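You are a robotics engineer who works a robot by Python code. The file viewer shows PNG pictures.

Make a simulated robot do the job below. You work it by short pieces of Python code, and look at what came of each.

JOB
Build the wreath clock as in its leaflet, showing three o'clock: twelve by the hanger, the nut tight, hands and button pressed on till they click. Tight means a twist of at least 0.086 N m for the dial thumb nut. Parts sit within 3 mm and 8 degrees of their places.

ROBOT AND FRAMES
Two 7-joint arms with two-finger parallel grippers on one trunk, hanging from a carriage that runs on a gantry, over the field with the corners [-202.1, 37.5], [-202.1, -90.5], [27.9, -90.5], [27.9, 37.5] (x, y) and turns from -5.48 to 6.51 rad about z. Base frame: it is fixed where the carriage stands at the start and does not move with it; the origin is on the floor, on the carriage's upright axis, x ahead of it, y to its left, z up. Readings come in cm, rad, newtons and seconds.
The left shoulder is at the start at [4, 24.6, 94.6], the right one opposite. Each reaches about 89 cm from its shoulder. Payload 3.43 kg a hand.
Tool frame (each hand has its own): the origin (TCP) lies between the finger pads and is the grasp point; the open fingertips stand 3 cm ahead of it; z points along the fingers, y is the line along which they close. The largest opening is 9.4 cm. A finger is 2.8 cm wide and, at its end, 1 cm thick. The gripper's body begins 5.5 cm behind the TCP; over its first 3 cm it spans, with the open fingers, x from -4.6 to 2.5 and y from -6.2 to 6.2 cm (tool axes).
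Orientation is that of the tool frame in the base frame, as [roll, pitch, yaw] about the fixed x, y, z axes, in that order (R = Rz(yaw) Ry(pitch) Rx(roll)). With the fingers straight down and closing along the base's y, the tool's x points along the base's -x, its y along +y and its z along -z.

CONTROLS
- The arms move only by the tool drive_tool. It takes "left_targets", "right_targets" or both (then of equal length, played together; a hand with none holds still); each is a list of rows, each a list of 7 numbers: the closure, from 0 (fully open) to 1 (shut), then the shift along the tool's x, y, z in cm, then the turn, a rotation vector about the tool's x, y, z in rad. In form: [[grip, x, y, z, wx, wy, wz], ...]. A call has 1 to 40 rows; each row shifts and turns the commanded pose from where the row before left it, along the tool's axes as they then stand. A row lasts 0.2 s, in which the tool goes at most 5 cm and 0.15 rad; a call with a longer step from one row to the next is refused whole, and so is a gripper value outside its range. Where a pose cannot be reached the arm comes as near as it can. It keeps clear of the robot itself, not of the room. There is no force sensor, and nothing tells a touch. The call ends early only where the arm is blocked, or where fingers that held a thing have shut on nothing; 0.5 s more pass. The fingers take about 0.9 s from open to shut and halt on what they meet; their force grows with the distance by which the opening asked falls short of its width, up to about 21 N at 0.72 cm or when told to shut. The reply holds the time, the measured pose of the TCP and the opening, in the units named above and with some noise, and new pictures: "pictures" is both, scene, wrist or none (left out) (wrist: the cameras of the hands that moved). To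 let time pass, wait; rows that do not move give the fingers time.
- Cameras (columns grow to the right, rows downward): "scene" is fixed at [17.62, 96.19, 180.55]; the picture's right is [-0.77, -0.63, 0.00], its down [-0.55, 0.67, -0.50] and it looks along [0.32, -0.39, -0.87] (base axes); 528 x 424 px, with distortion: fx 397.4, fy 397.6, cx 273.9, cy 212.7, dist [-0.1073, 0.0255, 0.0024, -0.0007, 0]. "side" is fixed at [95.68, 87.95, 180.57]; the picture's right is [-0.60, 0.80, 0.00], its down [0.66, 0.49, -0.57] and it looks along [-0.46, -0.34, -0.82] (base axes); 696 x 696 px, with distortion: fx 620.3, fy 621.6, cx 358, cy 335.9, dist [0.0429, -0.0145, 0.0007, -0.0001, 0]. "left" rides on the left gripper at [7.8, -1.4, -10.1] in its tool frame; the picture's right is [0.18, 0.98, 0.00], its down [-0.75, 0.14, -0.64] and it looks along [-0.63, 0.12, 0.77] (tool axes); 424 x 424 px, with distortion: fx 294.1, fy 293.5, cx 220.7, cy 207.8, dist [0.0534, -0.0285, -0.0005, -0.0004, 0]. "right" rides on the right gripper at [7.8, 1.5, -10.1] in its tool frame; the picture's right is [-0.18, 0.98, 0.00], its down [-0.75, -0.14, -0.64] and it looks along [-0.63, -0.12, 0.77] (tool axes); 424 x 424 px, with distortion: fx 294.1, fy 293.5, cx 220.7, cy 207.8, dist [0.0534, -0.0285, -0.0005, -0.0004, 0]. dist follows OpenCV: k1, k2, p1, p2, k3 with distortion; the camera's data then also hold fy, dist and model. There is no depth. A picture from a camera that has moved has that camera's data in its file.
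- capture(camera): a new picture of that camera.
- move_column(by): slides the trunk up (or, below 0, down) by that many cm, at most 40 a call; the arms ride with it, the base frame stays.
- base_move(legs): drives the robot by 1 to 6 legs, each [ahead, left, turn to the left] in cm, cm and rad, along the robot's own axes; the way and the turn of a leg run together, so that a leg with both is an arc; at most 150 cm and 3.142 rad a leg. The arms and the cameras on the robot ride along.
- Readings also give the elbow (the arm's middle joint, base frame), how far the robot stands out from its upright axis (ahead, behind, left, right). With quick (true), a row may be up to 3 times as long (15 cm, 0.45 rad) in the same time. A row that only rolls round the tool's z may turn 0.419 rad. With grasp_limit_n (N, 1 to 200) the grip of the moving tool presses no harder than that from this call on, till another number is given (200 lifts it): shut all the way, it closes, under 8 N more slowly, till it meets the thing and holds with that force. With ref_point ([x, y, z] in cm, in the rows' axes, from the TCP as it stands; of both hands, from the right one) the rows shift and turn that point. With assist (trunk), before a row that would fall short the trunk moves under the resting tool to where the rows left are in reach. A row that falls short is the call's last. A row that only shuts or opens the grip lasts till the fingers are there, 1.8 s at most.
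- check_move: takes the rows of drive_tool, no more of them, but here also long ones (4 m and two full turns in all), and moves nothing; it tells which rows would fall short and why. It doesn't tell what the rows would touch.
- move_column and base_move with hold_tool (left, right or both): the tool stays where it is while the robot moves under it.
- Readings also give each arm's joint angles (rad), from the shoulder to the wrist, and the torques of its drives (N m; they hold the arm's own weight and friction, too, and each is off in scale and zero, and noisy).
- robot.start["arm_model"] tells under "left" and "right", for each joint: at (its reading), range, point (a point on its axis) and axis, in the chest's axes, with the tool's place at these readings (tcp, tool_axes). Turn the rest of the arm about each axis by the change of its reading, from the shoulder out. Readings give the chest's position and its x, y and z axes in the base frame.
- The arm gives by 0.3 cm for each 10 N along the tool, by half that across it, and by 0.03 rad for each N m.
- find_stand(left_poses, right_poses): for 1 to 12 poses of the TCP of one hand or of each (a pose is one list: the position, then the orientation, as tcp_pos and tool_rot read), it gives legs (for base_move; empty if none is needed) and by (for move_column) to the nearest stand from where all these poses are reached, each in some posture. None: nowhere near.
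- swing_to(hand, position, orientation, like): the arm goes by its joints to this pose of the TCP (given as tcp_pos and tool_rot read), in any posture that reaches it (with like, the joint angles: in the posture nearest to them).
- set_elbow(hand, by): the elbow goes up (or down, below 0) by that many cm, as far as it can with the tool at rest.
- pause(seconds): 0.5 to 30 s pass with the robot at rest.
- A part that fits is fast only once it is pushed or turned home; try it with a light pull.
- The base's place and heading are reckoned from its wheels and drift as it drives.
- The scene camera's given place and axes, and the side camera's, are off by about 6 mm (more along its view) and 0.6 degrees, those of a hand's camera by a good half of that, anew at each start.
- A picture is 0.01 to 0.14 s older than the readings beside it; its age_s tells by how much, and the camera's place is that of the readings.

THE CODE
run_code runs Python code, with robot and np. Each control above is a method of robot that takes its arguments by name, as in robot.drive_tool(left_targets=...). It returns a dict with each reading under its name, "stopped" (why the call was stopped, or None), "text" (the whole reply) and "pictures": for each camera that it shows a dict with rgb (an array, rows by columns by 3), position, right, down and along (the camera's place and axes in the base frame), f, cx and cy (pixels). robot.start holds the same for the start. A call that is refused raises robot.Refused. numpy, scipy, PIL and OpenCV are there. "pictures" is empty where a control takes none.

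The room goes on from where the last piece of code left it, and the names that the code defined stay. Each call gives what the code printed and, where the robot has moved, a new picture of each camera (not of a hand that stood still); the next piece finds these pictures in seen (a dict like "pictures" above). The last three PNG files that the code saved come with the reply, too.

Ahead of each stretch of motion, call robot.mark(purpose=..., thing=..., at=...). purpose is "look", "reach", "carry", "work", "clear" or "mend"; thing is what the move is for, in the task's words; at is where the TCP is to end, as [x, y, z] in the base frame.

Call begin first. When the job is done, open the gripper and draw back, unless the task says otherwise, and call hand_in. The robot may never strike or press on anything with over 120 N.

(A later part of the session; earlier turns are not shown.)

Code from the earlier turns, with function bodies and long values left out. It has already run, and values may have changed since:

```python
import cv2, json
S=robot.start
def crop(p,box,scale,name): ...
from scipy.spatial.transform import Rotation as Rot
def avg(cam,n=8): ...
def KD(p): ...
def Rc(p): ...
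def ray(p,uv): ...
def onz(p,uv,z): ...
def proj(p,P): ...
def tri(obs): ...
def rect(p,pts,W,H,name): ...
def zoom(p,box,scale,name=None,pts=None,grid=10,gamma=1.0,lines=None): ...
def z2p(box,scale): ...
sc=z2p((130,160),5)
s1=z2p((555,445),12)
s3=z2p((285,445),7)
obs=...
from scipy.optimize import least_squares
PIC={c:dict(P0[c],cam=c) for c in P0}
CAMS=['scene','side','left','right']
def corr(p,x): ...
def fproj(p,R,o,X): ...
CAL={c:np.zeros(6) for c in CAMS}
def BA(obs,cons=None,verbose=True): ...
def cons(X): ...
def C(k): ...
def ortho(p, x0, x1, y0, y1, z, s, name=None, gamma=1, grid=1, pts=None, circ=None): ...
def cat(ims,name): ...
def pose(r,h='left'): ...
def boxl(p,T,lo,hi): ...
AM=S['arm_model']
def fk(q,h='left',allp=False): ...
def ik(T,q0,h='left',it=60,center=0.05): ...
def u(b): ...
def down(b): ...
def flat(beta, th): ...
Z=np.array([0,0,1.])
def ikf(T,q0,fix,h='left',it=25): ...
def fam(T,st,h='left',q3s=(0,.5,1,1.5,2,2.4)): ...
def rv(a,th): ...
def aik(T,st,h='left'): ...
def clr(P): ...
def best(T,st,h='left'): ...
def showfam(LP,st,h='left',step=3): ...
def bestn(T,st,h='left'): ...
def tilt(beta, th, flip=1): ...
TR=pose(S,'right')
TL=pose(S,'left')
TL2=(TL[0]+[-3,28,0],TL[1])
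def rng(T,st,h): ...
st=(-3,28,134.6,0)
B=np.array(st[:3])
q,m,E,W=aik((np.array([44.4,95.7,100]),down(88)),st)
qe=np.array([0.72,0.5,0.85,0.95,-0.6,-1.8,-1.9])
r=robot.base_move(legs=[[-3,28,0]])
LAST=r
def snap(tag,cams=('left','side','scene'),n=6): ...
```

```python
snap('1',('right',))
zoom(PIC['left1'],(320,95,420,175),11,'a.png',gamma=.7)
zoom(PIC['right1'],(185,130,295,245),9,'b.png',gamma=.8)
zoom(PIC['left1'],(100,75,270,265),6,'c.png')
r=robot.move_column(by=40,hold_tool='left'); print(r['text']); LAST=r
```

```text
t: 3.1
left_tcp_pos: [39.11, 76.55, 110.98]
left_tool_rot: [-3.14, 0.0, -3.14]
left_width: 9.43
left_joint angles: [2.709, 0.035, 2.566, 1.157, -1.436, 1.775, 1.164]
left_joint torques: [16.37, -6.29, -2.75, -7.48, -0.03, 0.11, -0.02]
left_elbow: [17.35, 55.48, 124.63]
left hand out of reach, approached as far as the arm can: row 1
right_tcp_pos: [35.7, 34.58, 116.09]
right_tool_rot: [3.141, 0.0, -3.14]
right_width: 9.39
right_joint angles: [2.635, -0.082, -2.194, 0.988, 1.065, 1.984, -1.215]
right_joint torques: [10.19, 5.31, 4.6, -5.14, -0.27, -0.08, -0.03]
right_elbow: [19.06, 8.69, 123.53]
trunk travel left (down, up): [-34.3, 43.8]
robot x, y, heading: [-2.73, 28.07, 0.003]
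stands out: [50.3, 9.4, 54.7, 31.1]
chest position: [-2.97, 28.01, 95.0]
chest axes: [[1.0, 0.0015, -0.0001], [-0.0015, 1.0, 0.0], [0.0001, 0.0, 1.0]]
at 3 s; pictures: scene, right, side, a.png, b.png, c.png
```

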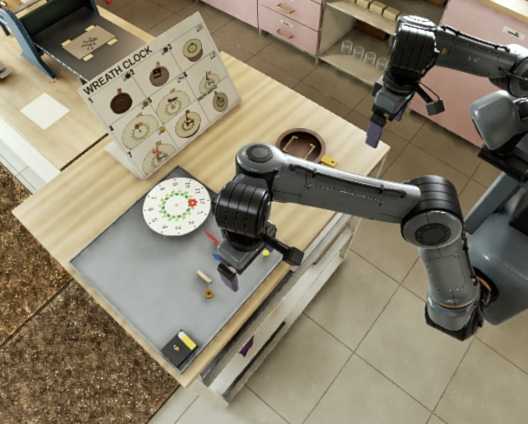

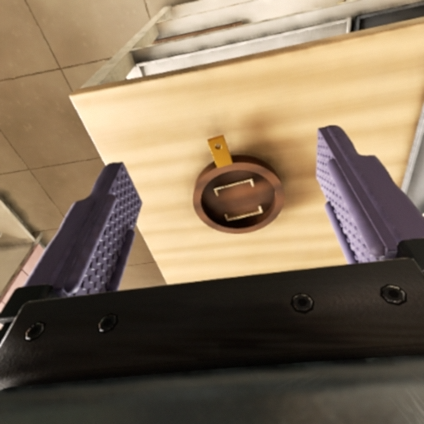

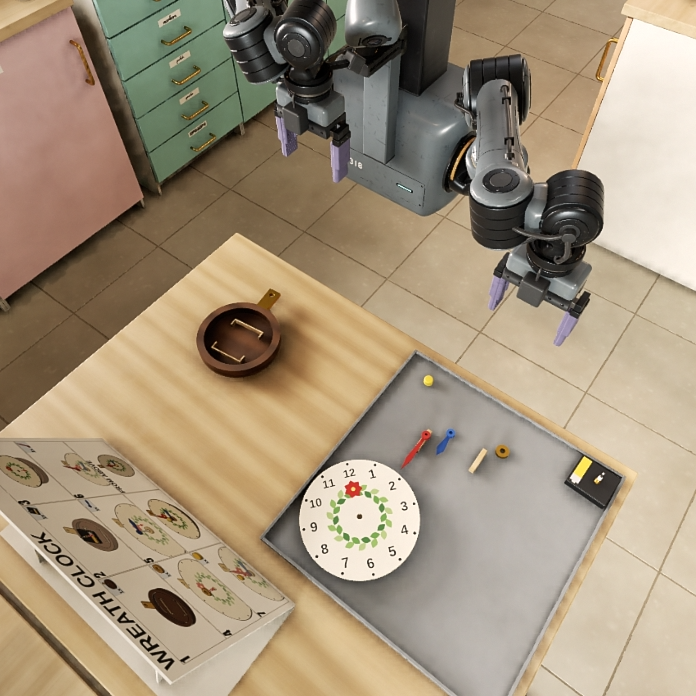

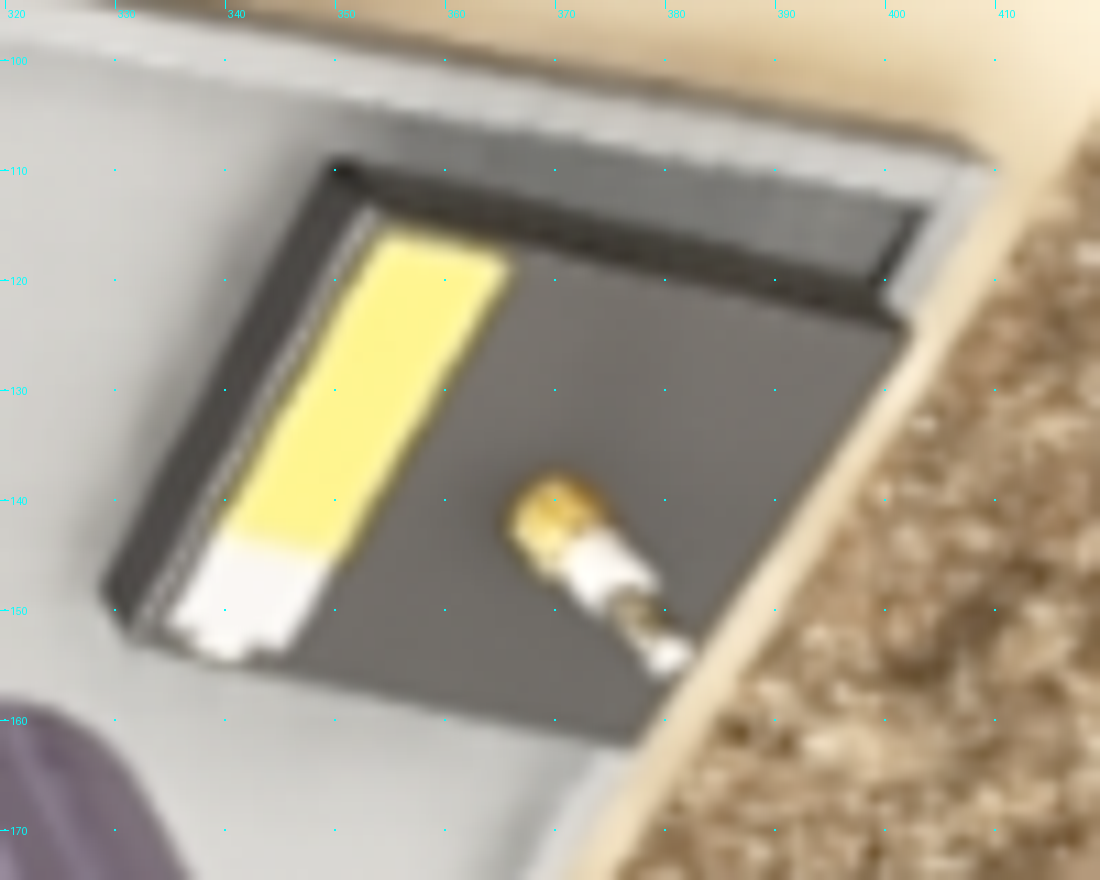

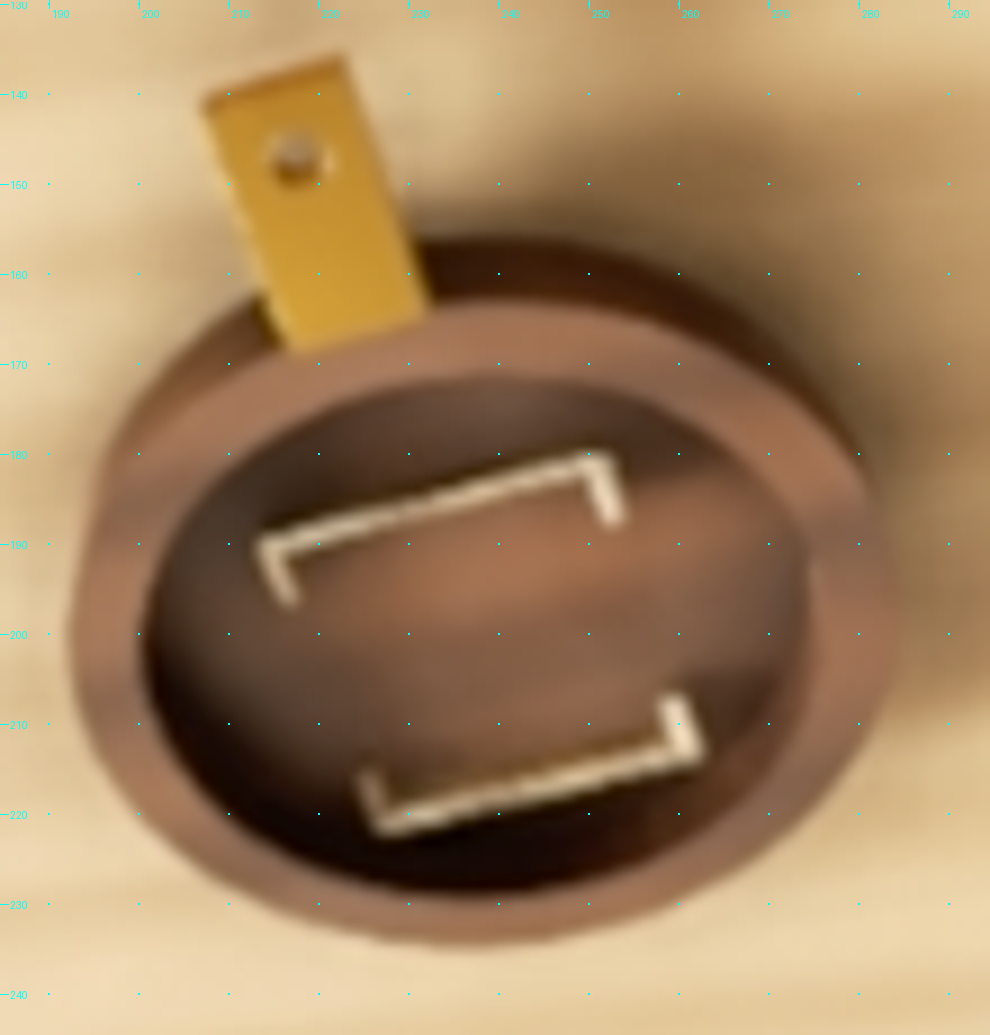

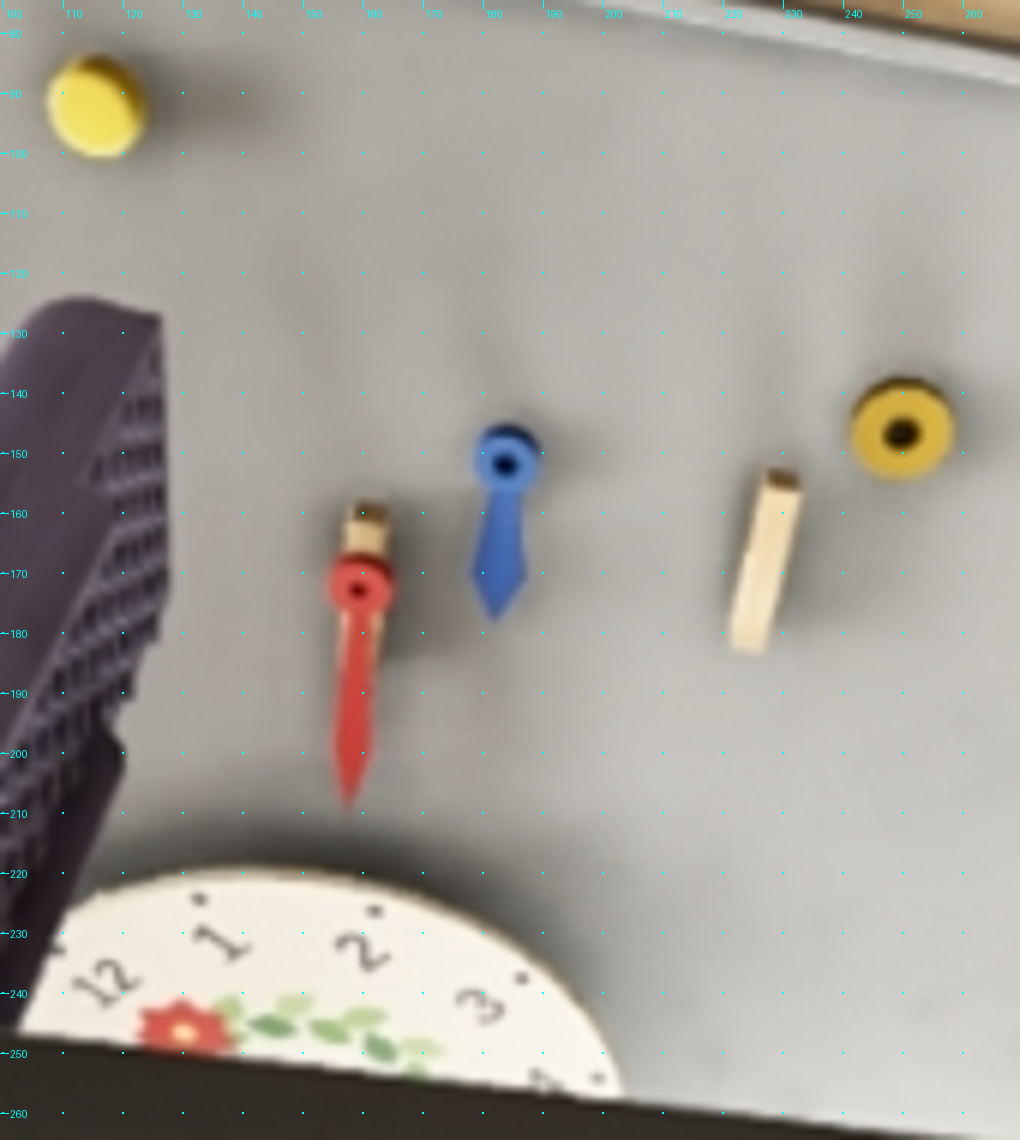

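```python
a=z2p((320,95),11); b=z2p((185,130),9); c=z2p((100,75),6); d=z2p((60,40),3.5)
def add(pic,f,**kw):
    for k,v in kw.items(): obs.setdefault(k,{})[pic]=f(*v)
add('left1',a,mvtip=(668,657),mvA=(372,205),mvB=(131,640),mvC=(636,748),mvD=(915,337),traycorner2=(1000,168),batA=(388,228),batB=(514,260),mvA0=(335,155),mvB0=(98,590))
add('side',s1,batA=(352,130),batB=(453,198),mvB0=(107,455))
add('scene',sc,batA=(333,929),batB=(312,951))
add('right1',b,hanghole=(299,162),hangA=(201,110),hangB=(346,67),brA=(266,547),brB=(601,462),brC=(691,751),brD=(383,828))
add('left1',c,button=(92,113),bluehole=(505,465),bluetip=(495,626),redhole=(358,591),redtip=(348,815),nut=(902,434),d1=(199,899),d2=(375,911),d3=(522,978),d4=(598,1078),flower=(184,1032))
add('side',s3,d2=(800,238),d4=(908,617),d5=(805,799),d7=(402,899),d8=(222,781),d10=(149,387))
add('scene',sc,d2=(323,333),d4=(160,360),d5=(100,317),d7=(95,183),d8=(150,128),d10=(302,103))
add('left1',d,traycorner=(0,9))
def cons(X):
    d=['dialc','flower']+['d%d'%i for i in range(1,13)]
    r=[(X[k][2]-X['dialc'][2])/.03 for k in d[1:]]
    r+=[(X[k][2]-X['traycorner'][2])/.15 for k in ['traycorner2','traycorner3']]
    r+=[(X[k][2]-X['mvA'][2])/.03 for k in ['mvB','mvC','mvD','batA','batB']]
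    r+=[(X[k][2]-X['brA'][2])/.03 for k in ['brB','brC','brD'] if k in X]
    r+=[(X[k][2]-X['hangA'][2])/.03 for k in ['hangB','hanghole']]
    r+=list((X['mvB0']-X['mvB'])[:2]/.05)
    return r
PT=BA(obs,cons)
```

```text
scene [0.012 0.378 0.761] [-0.211  0.469 -0.144] sd [0.275 0.334 0.291] [0.177 0.151 0.103]
side [ 0.054  0.158 -0.494] [-0.419  0.067  0.009] sd [0.28  0.32  0.223] [0.183 0.141 0.127]
left [ 0.043 -0.06  -0.504] [-0.105 -0.181  0.143] sd [0.174 0.172 0.27 ] [0.175 0.164 0.084]
right [-0.084  0.144  0.24 ] [-0.085 -0.114  0.121] sd [0.178 0.183 0.296] [0.192 0.192 0.136]
button [44.71 65.25 87.2 ] sd [0.23 0.18 0.26] {}
bluehole [50.86 73.68 86.93] sd [0.23 0.18 0.26] {}
bluetip [55.48 73.84 86.49] sd [0.23 0.18 0.26] {}
redhole [54.07 70.78 87.97] sd [0.23 0.18 0.25] {}
redtip [61.28 70.82 87.44] sd [0.23 0.18 0.26] {}
nut [48.58 82.09 86.91] sd [0.23 0.18 0.27] {}
dialc [71.62 70.27 88.74] sd [0.24 0.19 0.25] {}
flower [68.79 66.98 88.74] sd [0.23 0.19 0.25] {}
d12 [66.15 63.8  88.75] sd [0.23 0.19 0.25] {}
d3 [65.09 75.73 88.74] sd [0.23 0.18 0.25] {}
d6 [77.01 76.77 88.74] sd [0.24 0.19 0.25] {}
d9 [78.06 64.84 88.74] sd [0.24 0.2  0.25] {}
traycorner [40.67 59.81 86.49] sd [0.23 0.18 0.26] {'left': [0.5, 1.2], 'side': [-1.2, -0.7]}
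traycorner2 [40.56 99.7  86.6 ] sd [0.24 0.19 0.27] {}
traycorner3 [82.41 59.97 86.52] sd [0.24 0.21 0.28] {}
mvtip [44.73 96.27 91.07] sd [0.23 0.18 0.27] {}
mvA [41.74 92.76 87.77] sd [0.23 0.18 0.26] {}
mvB [47.19 92.47 87.76] sd [0.23 0.18 0.26] {'left1': [0.0, 0.9]}
mvC [47.46 98.95 87.75] sd [0.24 0.19 0.26] {}
mvD [41.93 99.08 87.79] sd [0.24 0.19 0.26] {'side': [-1.2, 0.8], 'left1': [0.6, -1.5]}
hanghole [47.72 31.8  88.45] sd [0.24 0.18 0.27] {}
hangA [46.67 30.54 88.44] sd [0.24 0.18 0.27] {}
hangB [46.41 32.87 88.43] sd [0.23 0.18 0.27] {}
brA [55.63 29.69 87.65] sd [0.24 0.19 0.26] {}
d11 [70.09 61.95 88.75] sd [0.23 0.19 0.25] {}
d1 [63.63 67.39 88.75] sd [0.23 0.19 0.25] {}
brB [54.84 35.79 87.65] sd [0.24 0.19 0.26] {}
brC [61.88 36.66 87.64] sd [0.24 0.19 0.26] {}
brD [62.6  30.59 87.65] sd [0.24 0.2  0.26] {}
tablecorner [ 37.71 101.25  84.81] sd [0.25 0.19 0.32] {}
tablecorner2 [38.4  13.58 85.82] sd [0.26 0.26 0.36] {}
batA [41.94 92.95 87.77] sd [0.23 0.18 0.26] {}
batB [42.01 94.39 87.78] sd [0.23 0.18 0.26] {}
mvB0 [47.2  92.46 86.31] sd [0.23 0.18 0.28] {}
d2 [63.24 71.76 88.75] sd [0.23 0.18 0.25] {}
d4 [68.68 78.27 88.74] sd [0.23 0.19 0.25] {}
d5 [73.02 78.61 88.74] sd [0.24 0.19 0.25] {}
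d7 [79.52 73.19 88.74] sd [0.24 0.19 0.25] {}
d8 [79.9  68.81 88.74] sd [0.24 0.2  0.25] {}
d10 [74.45 62.32 88.74] sd [0.24 0.19 0.25] {}
at 3 s; pictures: none, as the robot has not moved
```

```python
def eul(R): return Rot.from_matrix(R).as_euler('xyz').tolist()
def show(r,h='left'):
    t,R=pose(r,h); print('t',r['t'],'stopped',r['stopped'],'tcp',t,'xbear %.2f'%np.degrees(np.arctan2(R[1,0],R[0,0])),'z',np.round(R[:,2],4),'w',r[h+'_width'],'\n  q',r[h+'_joint angles'],'tau',r[h+'_joint torques'],'chest',r['chest position'])
    for l in r['text'].split('\n'):
        if not any(l.startswith(k) for k in ['t:','left_','right_','trunk','robot x','stands','chest']): print('  !!',l)
robot.mark(purpose='reach',thing='clock movement',at=[44.6,95.8,99])
r=robot.move_column(by=40); show(r); LAST=r
if not r['stopped']:
    r=robot.swing_to(hand='left',position=[44.6,95.8,99],orientation=eul(down(88)),like=[0.64,0.5,0.78,1.0,-0.55,-1.8,-1.95]); show(r); LAST=r
    snap('2')
```

```text
t 8.3 stopped None tcp [ 38.96  76.51 151.1 ] xbear -179.91 z [ 0.    -0.002 -1.   ] w 9.43 
  q [2.707, 0.033, 2.562, 1.157, -1.445, 1.78, 1.152] tau [15.91, -5.84, -1.99, -7.41, -0.14, -0.14, -0.02] chest [-2.92, 27.94, 135.03]
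t 15.6 stopped None tcp [44.6  95.92 98.91] xbear 87.78 z [-0.001 -0.003 -1.   ] w 9.43 
  q [0.646, 0.518, 0.773, 0.974, -0.602, -1.81, -1.915] tau [17.69, 14.32, -0.6, 9.44, -0.04, 0.05, 0.0] chest [-3.15, 27.97, 134.93]
at 16 s; pictures: scene, right, left, side
```

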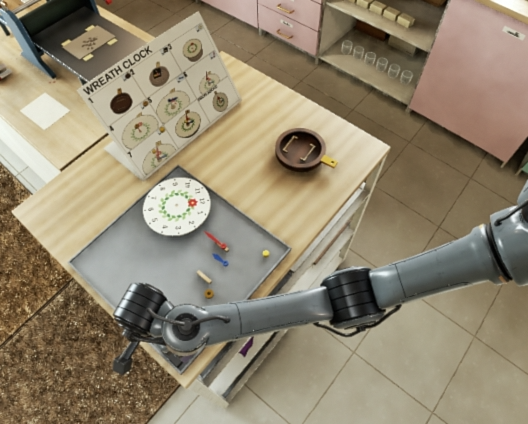

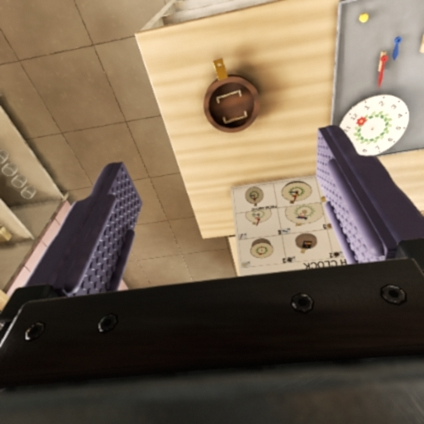

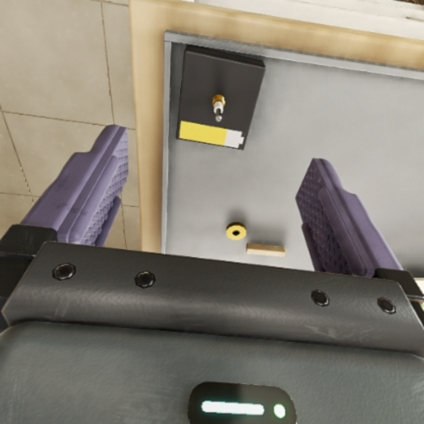

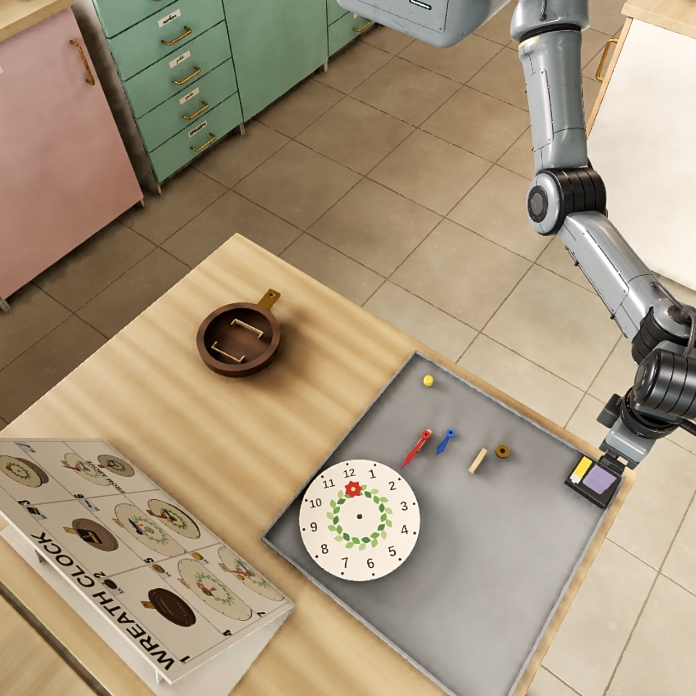

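```python
snap('2',('right',))
p=C('left2')
zoom(p,(155,20,285,165),8,'a.png',gamma=.7,pts=proj(p,[PT[k] for k in ['mvA','mvB','mvC','mvD','mvtip','batA','batB','traycorner2']]))
zoom(p,(215,210,295,265),10,'b.png',pts=proj(p,[PT[k] for k in ['nut']]))
p=C('right2')
zoom(p,(190,0,424,170),5,'c.png',pts=proj(p,[PT[k] for k in PT]),grid=20)
```

```text
at 16 s; pictures: a.png, b.png, c.png
```

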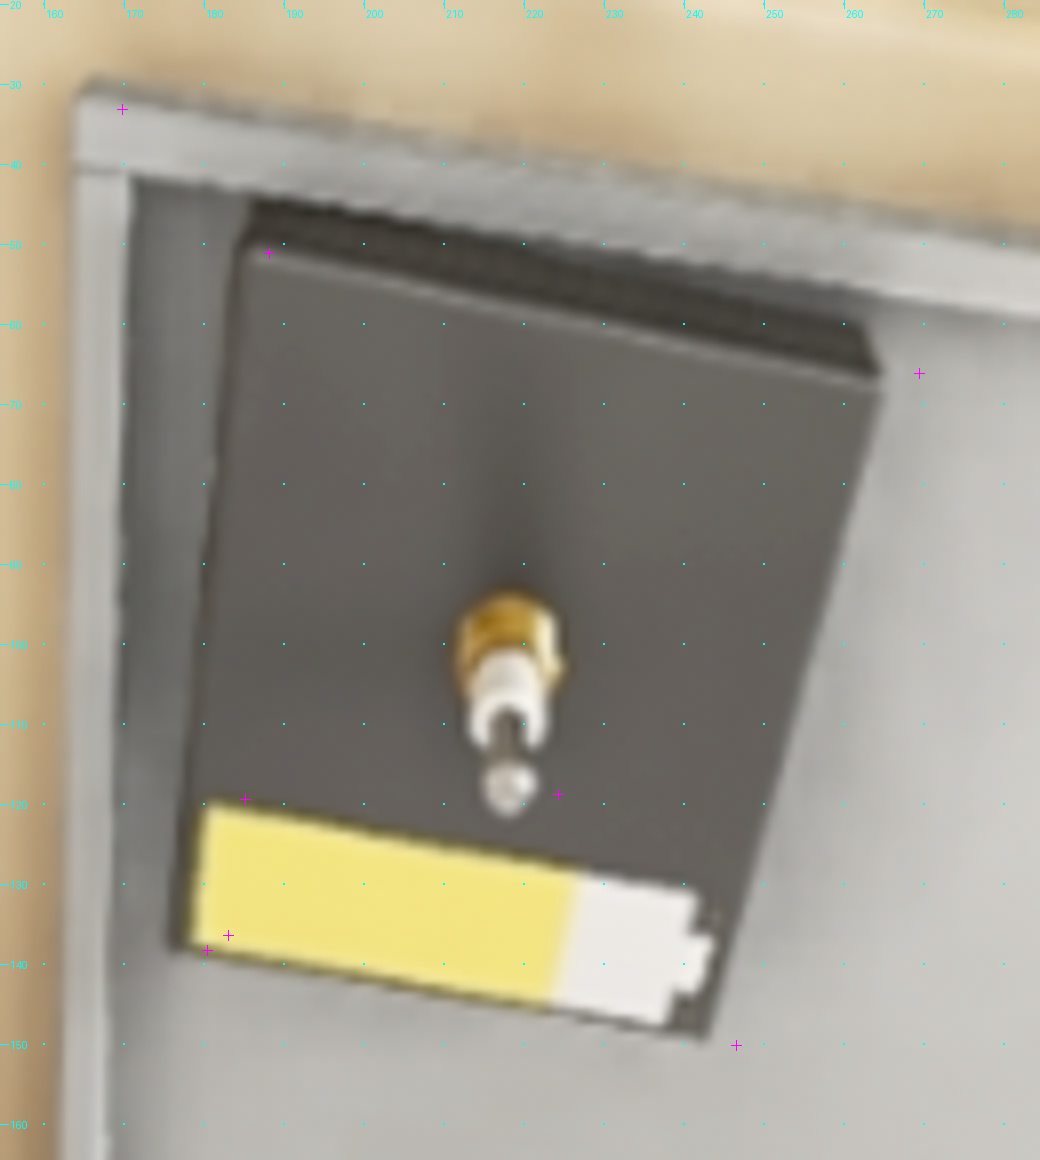

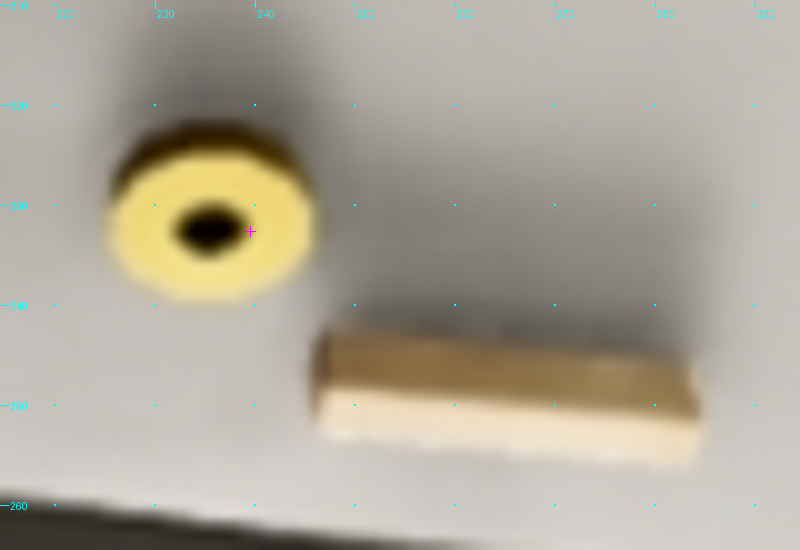

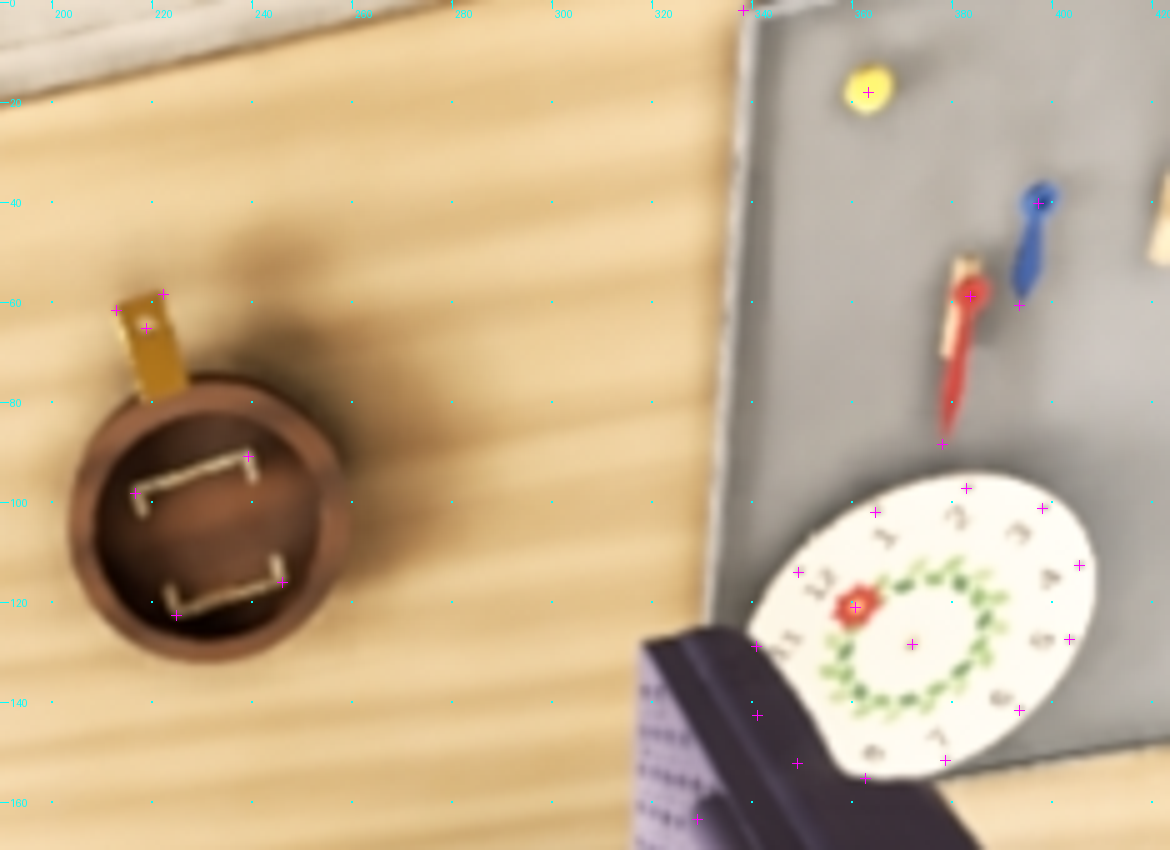

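```python
a=z2p((155,20),8); b=z2p((215,210),10)
add('left2',a,mvtip=(509,792),mvA=(167,951),mvB=(709,1042),mvC=(886,379),mvD=(238,244),batA=(191,942),batB=(207,802),traycorner2=(73,92))
add('left2',b,nut=(211,229))
cat([zoom(PIC['left1'],(90,115,140,215),9,gamma=.8),zoom(PIC['left1'],(285,145,350,245),9,gamma=.8)],'a.png')
```

```text
at 16 s; pictures: a.png
```

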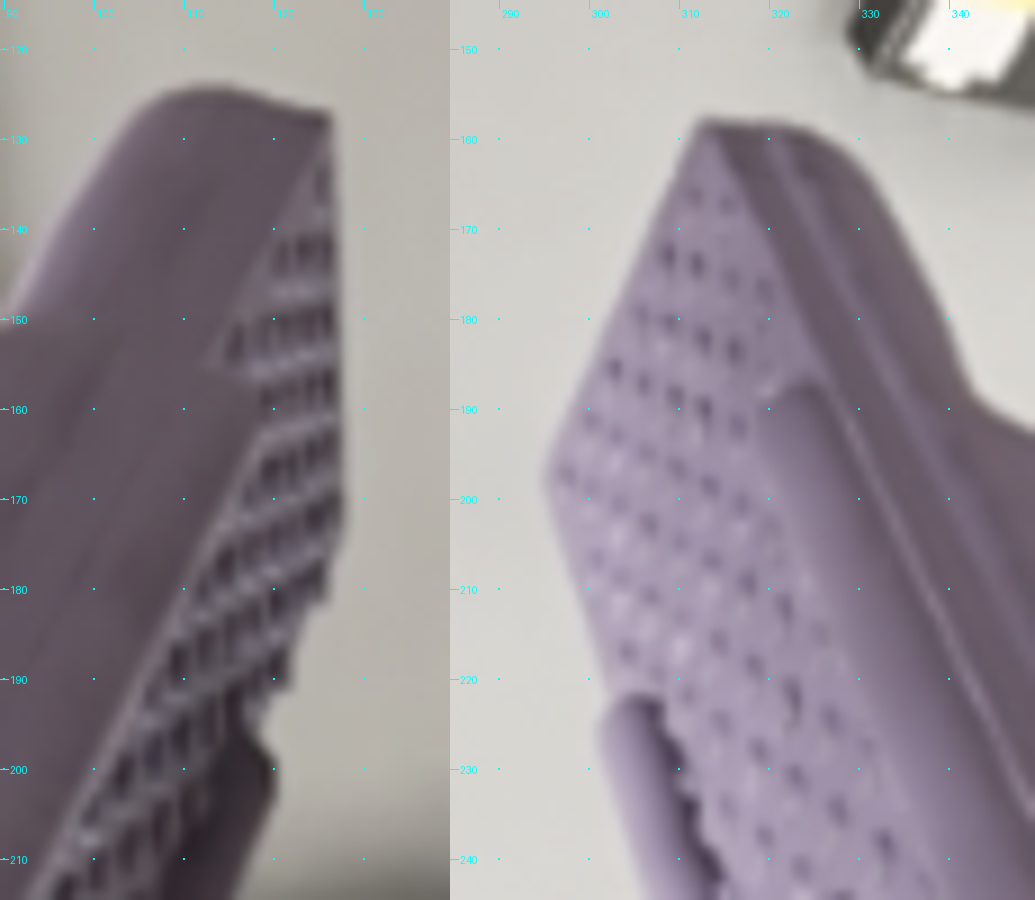

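```python
# nominal camera-in-tool transform (from the paired readings)
for k in ['left1','left2']:
    p=PIC[k]; t,R=pose(p['rd']); print(R.T@(p['position']-t),(R.T@Rc(p)).T.ravel())
t,R=pose(S); print(R.T@(PIC['left']['position']-t),(R.T@Rc(PIC['left'])).T.ravel())
for k in ['left1','left2']:
    rd=PIC[k]['rd']; t,R=fk(rd['left_joint angles']); A=np.array(rd['chest axes']).T; print(A@t+rd['chest position'],rd['left_tcp_pos'],Rot.from_matrix(A@R@pose(rd)[1].T).as_rotvec()*1000)
```

```text
[  7.832  -1.564 -10.128] [ 0.184  0.983 -0.003 -0.754  0.14  -0.642 -0.631  0.12   0.767]
[  7.717  -1.518 -10.222] [ 0.184  0.983 -0.002 -0.755  0.14  -0.641 -0.63   0.119  0.768]
[  7.681  -1.312 -10.158] [ 0.182  0.983 -0.002 -0.754  0.138 -0.642 -0.631  0.119  0.767]
[ 39.001  76.404 111.095] [39.11, 76.53, 111.02] [ 1.397 -0.046 -0.039]
[44.429 95.865 98.991] [44.6, 95.92, 98.91] [ 0.859 -3.15  -0.58 ]
at 16 s; pictures: none, as the robot has not moved
```

```python
CH=np.array([-3.0,27.97,135.0]); RCH=rv(Z,0.0015)
def nomHE(h):
    s=1 if h=='left' else -1
    M=np.array([[0.1835*s,0.983,-0.002*s],[-0.7543,0.1395*s,-0.6416],[-0.6305,0.1193*s,0.7672]]).T; U,_,Vt=np.linalg.svd(M)
    return np.array([7.77,-1.45*s,-10.14]),U@Vt
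def jpose(rd,h='left'):
    t,R=fk(rd[h+'_joint angles'],h); z=94.6+(-33.9-rd['trunk travel left (down, up)'][0])
    if rd['t']==0: return t+[0,0,z],R
    return RCH@t+[CH[0],CH[1],z],RCH@R
def setpose(p):
    if p['cam'] in('left','right'):
        t,R=jpose(p['rd'],p['cam']); a,Bm=nomHE(p['cam']); p.setdefault('pos_raw',p['position']); p['position']=t+R@a; p['right'],p['down'],p['along']=(R@Bm).T; p['T']=(t,R)
for k in ['left','right']: PIC[k]['rd']={a:b for a,b in S.items() if a!='pictures'}
for k in PIC: setpose(PIC[k])
def snap(tag,cams=('left','side','scene'),n=6):
    for c in cams:
        PIC[c+tag]=dict(avg(c,n),cam=c,rd={k:v for k,v in LAST.items() if k!='pictures'}); setpose(PIC[c+tag])
def TC(h='left',pic=None):   # camera in the tool frame
    a,Bm=nomHE(h); p=dict(PIC[pic or h]); p['position']=a; p['right'],p['down'],p['along']=Bm.T; return corr(p,CAL[h])
FT={'left':[((1,-1),(126.4,126.8)),((-1,-1),(128.0,172.5)),((1,1),(312.2,157.3)),((-1,1),(294.3,197.3))]}
DP={}
def BA(obs,cons=None,verbose=True,sp=.06,sr=.0015):
    names=[k for k,o in obs.items() if len(o)>=2]
    X0=np.array([PT[k] if k in PT else tri([(C(c),uv) for c,uv in obs[k].items()])[0] for k in names])
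    by={}
    for i,k in enumerate(names):
        for c,uv in obs[k].items(): by.setdefault(c,[]).append((i,uv))
    Rs={c:Rc(PIC[c]) for c in by}; hp=[c for c in by if PIC[c]['cam'] in('left','right')]; n0=26+6*len(hp)
    idx={c:[i for i,_ in l] for c,l in by.items()}; uvs={c:np.array([uv for _,uv in l]) for c,l in by.items()}
    rod=lambda v:cv2.Rodrigues(np.array(v))[0]; he=nomHE('left')
    def f(x,det=False):
        X=x[n0:].reshape(-1,3); res=[]; D={}
        for c,l in by.items():
            p=PIC[c]; j=CAMS.index(p['cam']); xx=x[6*j:6*j+6]
            R=Rs[c]@rod(xx[3:]); o=p['position']+Rs[c]@xx[:3]
            if c in hp:
                d=x[26+6*hp.index(c):][:6]; R=rod(d[3:])@R; o=o+d[:3]; s=np.array([sp]*3+[sr]*3)
                if c in('left','right'): s=s*[4,4,1,1,1,2]
                if p['cam']=='right': s=s*2
                res.append(d/s)
            e=fproj(p,R,o,X[idx[c]])-uvs[c]
            if det: D[c]={names[i]:np.round(ee,1).tolist() for (i,_),ee in zip(l,e)}
            res.append(e.ravel()/(0.4 if j<2 else 0.5))
        xx=x[12:18]; F=np.array([[s[0]*x[24],s[1]*(4.715+x[25]),3] for s,_ in FT['left']])
        e=fproj(PIC['left'],he[1]@rod(xx[3:]),he[0]+he[1]@xx[:3],F)-np.array([uv for _,uv in FT['left']]); res.append(e.ravel()/.7); res.append([x[25]/.15])
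        if det: print('fingers',x[24:26],e.ravel())
        for j in range(4):
            s=1 if j<2 else .55
            res.append(x[6*j:6*j+6]/(s*np.array([.4,.4,.7,.007,.007,.007])))
        if cons: res.append(np.array(cons(dict(zip(names,X)))))
        return D if det else np.concatenate(res)
    s=least_squares(f,np.r_[np.concatenate([CAL[c] for c in CAMS]),1.3,0,np.concatenate([DP.get(c,np.zeros(6)) for c in hp]),X0.ravel()],loss='soft_l1',f_scale=2,x_scale='jac',max_nfev=25)
    cov=np.linalg.inv(s.jac.T@s.jac); sd=np.sqrt(np.diag(cov))
    for j,c in enumerate(CAMS):
        CAL[c]=s.x[6*j:6*j+6]; print(c,CAL[c][:3],np.degrees(CAL[c][3:]),'sd',sd[6*j:6*j+3],np.degrees(sd[6*j+3:6*j+6]))
    for i,c in enumerate(hp): DP[c]=s.x[26+6*i:32+6*i]; print(' ',c,np.round(DP[c][:3],2),np.round(np.degrees(DP[c][3:]),2))
    P=dict(zip(names,s.x[n0:].reshape(-1,3))); D=f(s.x,True)
    for i,k in enumerate(names):
        bad={c:D[c][k] for c in obs[k] if np.abs(D[c][k]).max()>0.9}
        if verbose is True or (verbose and k in verbose) or bad: print(k,np.round(P[k],2),'sd',np.round(sd[n0+3*i:n0+3+3*i],2),bad or '')
    return P
c=z2p((190,0),5)
add('right2',c,flower=(857,607),brA=(134,492),brB=(249,456),brC=(283,582),brD=(175,614),redhole=(972,294),bluehole=(1041,201))
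PT=BA(obs,cons)
```

```text
scene [0.172 0.338 0.596] [-0.304  0.391 -0.158] sd [0.264 0.322 0.302] [0.171 0.154 0.126]
side [ 0.033  0.031 -0.537] [-0.455  0.17  -0.126] sd [0.27  0.295 0.287] [0.164 0.144 0.137]
left [ 0.116 -0.138 -0.651] [-0.184 -0.073  0.091] sd [0.047 0.051 0.167] [0.164 0.136 0.116]
right [0.097 0.008 0.325] [-0.137 -0.03   0.105] sd [0.184 0.17  0.257] [0.171 0.165 0.164]
  left [0.08 0.06 0.03] [ 0.   -0.01 -0.11]
  left1 [ 0.   -0.02  0.03] [-0.01 -0.05 -0.02]
  right2 [ 0.04 -0.   -0.03] [-0.04 -0.09 -0.04]
  left2 [-0.01  0.01 -0.05] [0.02 0.01 0.03]
  right1 [-0.01  0.03 -0.  ] [ 0.04  0.01 -0.  ]
  right [-0.1   0.05  0.01] [ 0.01 -0.01 -0.05]
fingers [1.345 0.037] [ 0.265 -0.288 -0.105  0.014 -0.082  0.234  0.158 -0.01 ]
button [44.56 65.38 87.28] sd [0.09 0.09 0.16] 
bluehole [50.71 73.82 87.04] sd [0.09 0.08 0.17] 
bluetip [55.32 73.99 86.6 ] sd [0.09 0.09 0.17] 
redhole [53.92 70.92 88.06] sd [0.09 0.09 0.17] 
redtip [61.13 70.97 87.55] sd [0.1  0.09 0.18] 
nut [48.38 82.22 87.04] sd [0.08 0.08 0.16] 
dialc [71.48 70.43 88.84] sd [0.12 0.11 0.17] 
flower [68.65 67.14 88.84] sd [0.11 0.1  0.17] 
d12 [66.01 63.95 88.84] sd [0.11 0.11 0.17] 
d3 [64.94 75.88 88.84] sd [0.1  0.09 0.17] 
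d6 [76.86 76.93 88.84] sd [0.12 0.11 0.17] 
d9 [77.92 65.   88.84] sd [0.13 0.12 0.17] 
traycorner [40.52 59.92 86.56] sd [0.1  0.1  0.16] {'left': [0.4, 1.0], 'side': [-1.3, -0.7]}
traycorner2 [40.34 99.89 86.7 ] sd [0.08 0.09 0.16] 
traycorner3 [82.28 60.15 86.59] sd [0.15 0.14 0.2 ] 
mvtip [44.5  96.4  91.22] sd [0.07 0.08 0.14] 
mvA [41.53 92.88 87.95] sd [0.07 0.08 0.14] 
mvB [47.04 92.62 87.94] sd [0.07 0.08 0.14] {'left1': [0.1, 1.2]}
mvC [47.31 99.05 87.95] sd [0.07 0.09 0.15] 
mvD [41.83 99.26 87.96] sd [0.07 0.09 0.15] {'side': [-1.1, 1.4]}
hanghole [47.62 31.96 88.48] sd [0.15 0.16 0.21] 
hangA [46.56 30.7  88.47] sd [0.15 0.17 0.21] 
hangB [46.3  33.01 88.46] sd [0.14 0.16 0.21] 
brA [55.53 29.82 87.63] sd [0.15 0.17 0.19] 
d11 [69.95 62.11 88.85] sd [0.12 0.11 0.17] 
d1 [63.49 67.53 88.84] sd [0.11 0.1  0.17] 
brB [54.73 35.92 87.64] sd [0.15 0.15 0.19] 
brC [61.75 36.79 87.63] sd [0.15 0.15 0.19] 
brD [62.48 30.72 87.64] sd [0.16 0.17 0.19] 
tablecorner [ 37.52 101.38  85.01] sd [0.11 0.11 0.22] 
tablecorner2 [38.31 13.71 85.8 ] sd [0.21 0.27 0.3 ] 
batA [41.75 93.05 87.96] sd [0.07 0.08 0.14] 
batB [41.83 94.51 87.96] sd [0.07 0.08 0.14] 
mvB0 [47.03 92.61 86.46] sd [0.08 0.09 0.18] 
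d2 [63.1  71.91 88.85] sd [0.1  0.09 0.17] 
d4 [68.53 78.42 88.84] sd [0.11 0.09 0.17] 
d5 [72.87 78.77 88.84] sd [0.11 0.1  0.17] 
d7 [79.38 73.35 88.84] sd [0.13 0.11 0.17] 
d8 [79.76 68.98 88.84] sd [0.13 0.12 0.17] 
d10 [74.32 62.49 88.84] sd [0.13 0.12 0.17]
at 16 s; pictures: none, as the robot has not moved
```

```python
from scipy.spatial.transform import Slerp
CMD={'left':(np.array([44.6,95.8,99.]),down(88))}; GR={'left':0.0,'right':0.0}
def gw(w): return float(np.clip(1-w/9.43,0,1))
def mkrows(poses,h='left'):
    t,R=CMD[h]; rows=[]
    for t2,R2,g in poses:
        rows.append([float(g)]+(R.T@(np.array(t2)-t)).tolist()+Rot.from_matrix(R.T@R2).as_rotvec().tolist()); t,R=np.array(t2,float),R2
    return rows
def lin(a,b,n=None,v=3.5,w=.13,ease=False):
    d=np.linalg.norm(np.array(b[0])-a[0]); r=Rot.from_matrix(a[1].T@b[1]).as_rotvec()
    n=n or max(1,int(np.ceil(max(d/v,np.linalg.norm(r)/w)*(1.3 if ease else 1))))
    s=np.arange(1,n+1)/n
    if ease: s=.5*s+.5*(3*s**2-2*s**3)
    return [(a[0]+(np.array(b[0])-a[0])*k,a[1]@Rot.from_rotvec(r*k).as_matrix(),a[2]+(b[2]-a[2])*k) for k in s]
def cur(h='left'): return CMD[h]+(GR[h],)
def run(poses,h='left',**kw):
    global LAST
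    r=robot.drive_tool(**{h+'_targets':mkrows(poses,h)},**kw); LAST=r
    CMD[h]=(np.array(poses[-1][0],float),poses[-1][1]); GR[h]=poses[-1][2]; show(r,h)
    t,R=jpose(r,h); print('  fk',t,'fk-cmd',t-CMD[h][0],'rot mrad',Rot.from_matrix(R@CMD[h][1].T).as_rotvec()*1000); return r
def chk(poses,h='left'):
    print(robot.check_move(**{h+'_targets':mkrows(poses,h)})['text'])
print(jpose(LAST))
robot.mark(purpose='reach',thing='clock movement',at=[44.43,95.95,89.98])
a=(CMD['left'][0],CMD['left'][1],gw(7.0)); b=(np.array([44.43,95.9,89.98]),down(87.5),gw(7.0))
P=lin(a,b,6,ease=True); chk(P)
run(P); snap('3')
p=C('left3'); zoom(p,(110,50,330,270),5,'a.png',gamma=.7,pts=proj(p,[PT[k] for k in ['mvA','mvB','mvC','mvD','mvtip','batA','batB','traycorner2']]))
```

```text
(array([44.579, 95.861, 99.054]), array([[ 0.039,  0.999,  0.002],
       [ 0.999, -0.039, -0.002],
       [-0.002,  0.003, -1.   ]]))
every row is in reach
t 17.3 stopped None tcp [44.42 96.04 90.01] xbear 87.89 z [-0.004 -0.001 -1.   ] w 7.01 
  q [0.592, 0.576, 0.653, 0.733, -0.538, -1.531, -1.913] tau [15.54, 14.84, 0.66, 8.71, -0.14, 0.3, -0.15] chest [-3.14, 27.97, 134.94]
  !! left joints allow a turn about the tool's z of: [1.571, -6.283]
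  fk [44.361 96.066 90.175] fk-cmd [-0.069  0.166  0.195] rot mrad [-2.297  1.386  6.928]
at 17 s; pictures: scene, left, side, a.png
```

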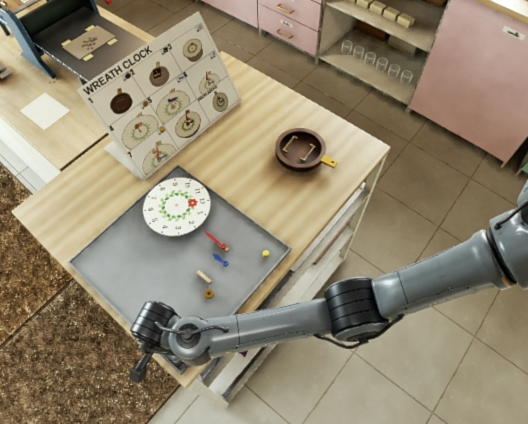

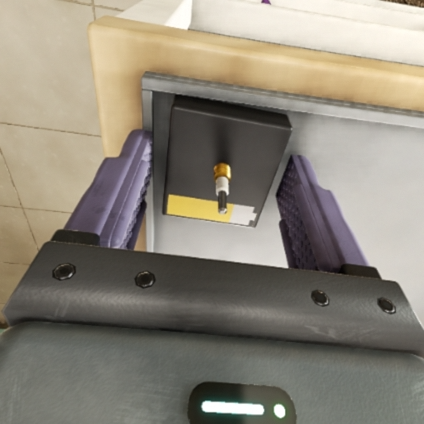

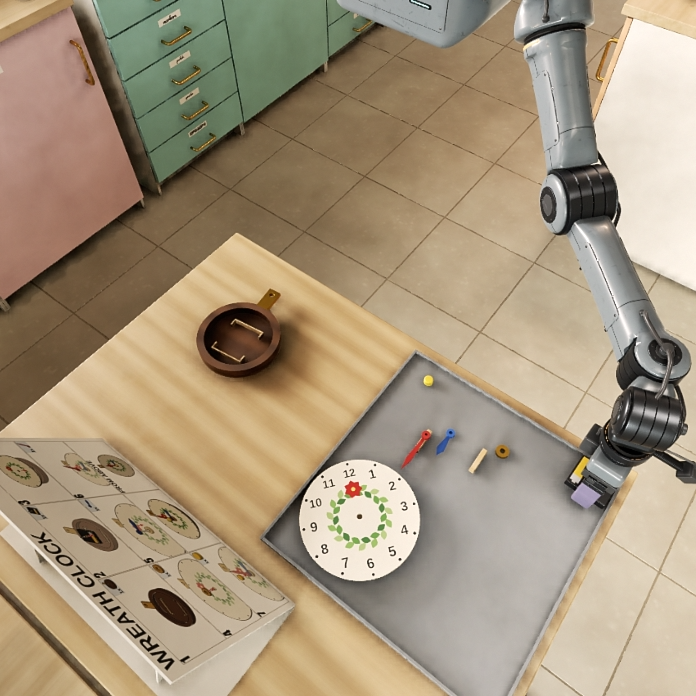

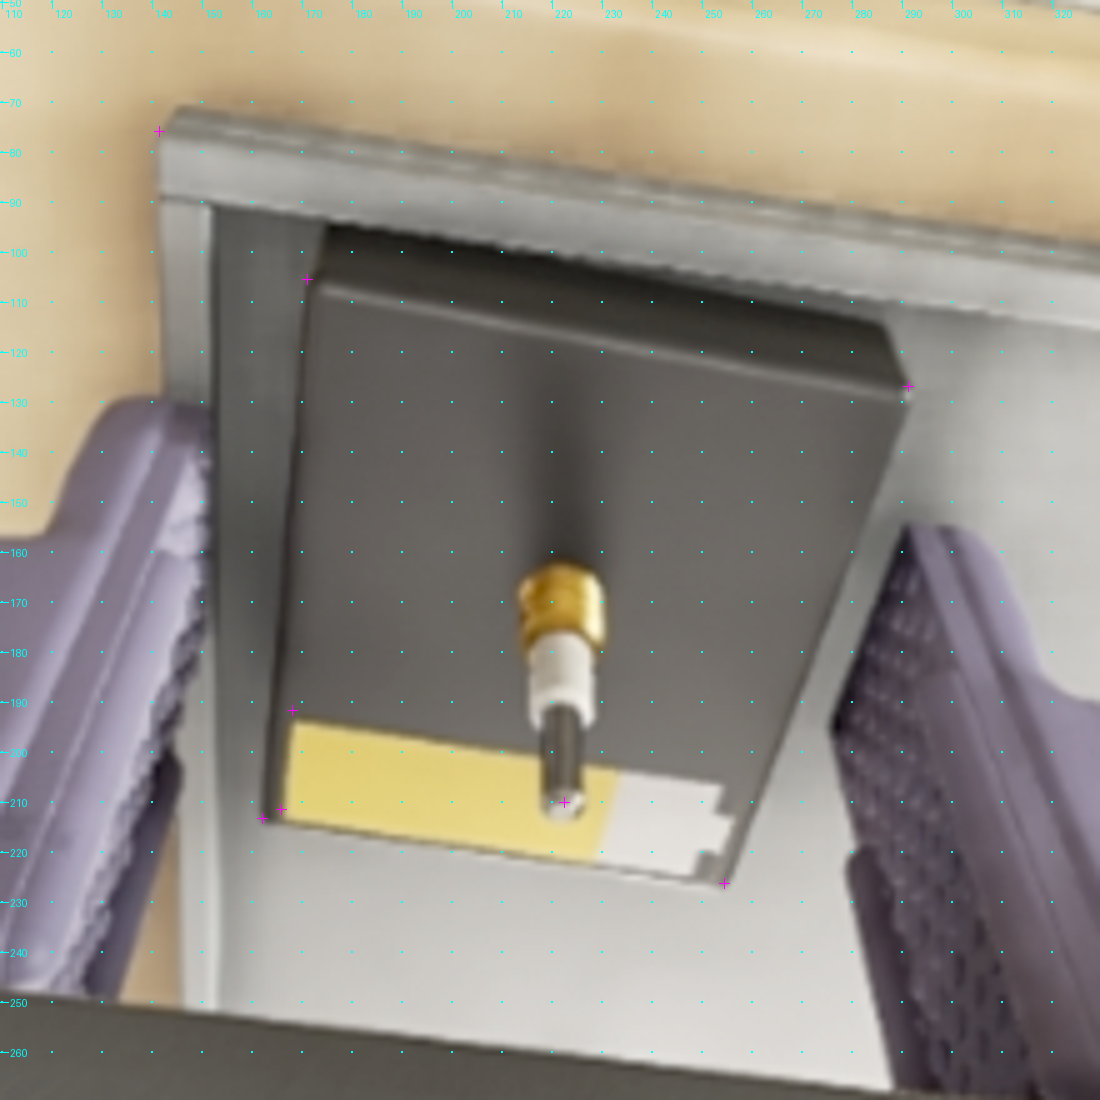

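```python
a=z2p((110,50),5)
add('left3',a,mvtip=(563,804),mvA=(262,822),mvB=(727,887),mvC=(914,391),mvD=(309,281),batA=(284,819),batB=(293,718),traycorner2=(158,135))
robot.mark(purpose='reach',thing='clock movement',at=[44.43,95.9,89.98])
run([CMD['left']+(1.0,)]); snap('4',('left',))
p=C('left4'); zoom(p,(110,50,330,270),5,'a.png',gamma=.7,pts=proj(p,[PT[k] for k in ['mvA','mvB','mvC','mvD','mvtip','batA','batB','traycorner2']]))
zoom(p,(195,150,250,225),14,'b.png',gamma=.8)
PT=BA(obs,cons,['mvA','mvB','mvC','mvD','mvtip','brA','brB','brC','brD'])
```

```text
t 18.4 stopped None tcp [44.43 96.07 89.99] xbear 87.89 z [-0.007 -0.002 -1.   ] w 5.51 
  q [0.593, 0.579, 0.646, 0.726, -0.536, -1.531, -1.913] tau [15.96, 14.45, 1.28, 9.27, -0.08, 0.39, -0.09] chest [-3.15, 27.97, 134.93]
  !! left joints allow a turn about the tool's z of: [1.571, -6.283]
  fk [44.254 96.084 90.06 ] fk-cmd [-0.176  0.184  0.08 ] rot mrad [-1.642  8.906  5.905]
scene [0.175 0.334 0.683] [-0.312  0.375 -0.154] sd [0.262 0.322 0.284] [0.17  0.153 0.124]
side [ 0.028  0.028 -0.457] [-0.467  0.182 -0.147] sd [0.269 0.294 0.269] [0.162 0.143 0.133]
left [ 0.11  -0.147 -0.618] [-0.2   -0.058  0.105] sd [0.045 0.048 0.158] [0.155 0.132 0.113]
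right [0.126 0.003 0.366] [-0.135 -0.017  0.111] sd [0.183 0.169 0.253] [0.17  0.165 0.163]
  left [0.08 0.08 0.03] [ 0.   -0.01 -0.1 ]
  left1 [ 0.   -0.02  0.04] [-0.   -0.05 -0.02]
  right2 [ 0.04 -0.   -0.03] [-0.04 -0.09 -0.04]
  left2 [-0.01  0.01 -0.02] [0.01 0.01 0.04]
  left3 [-0.   -0.01 -0.03] [ 0.01  0.   -0.01]
  right1 [-0.01  0.03 -0.  ] [ 0.05  0.01 -0.  ]
  right [-0.1   0.07  0.01] [ 0.02 -0.01 -0.05]
fingers [1.342 0.028] [ 0.256 -0.279 -0.11   0.024 -0.077  0.208  0.162 -0.04 ]
traycorner [40.54 59.95 86.57] sd [0.09 0.1  0.15] {'left': [0.4, 1.0], 'side': [-1.3, -0.7]}
mvtip [44.5  96.39 91.21] sd [0.05 0.08 0.13] 
mvA [41.54 92.88 87.99] sd [0.06 0.08 0.13] 
mvB [47.04 92.62 87.97] sd [0.05 0.07 0.13] {'left1': [0.1, 1.2]}
mvC [47.33 99.04 87.99] sd [0.05 0.08 0.13] 
mvD [41.84 99.26 88.  ] sd [0.06 0.08 0.13] {'side': [-1.1, 1.5]}
brA [55.53 29.87 87.63] sd [0.15 0.15 0.18] 
brB [54.74 35.96 87.64] sd [0.15 0.14 0.18] 
brC [61.75 36.83 87.63] sd [0.15 0.14 0.18] 
brD [62.49 30.77 87.63] sd [0.16 0.16 0.18]
at 18 s; pictures: scene, left, side, a.png, b.png
```

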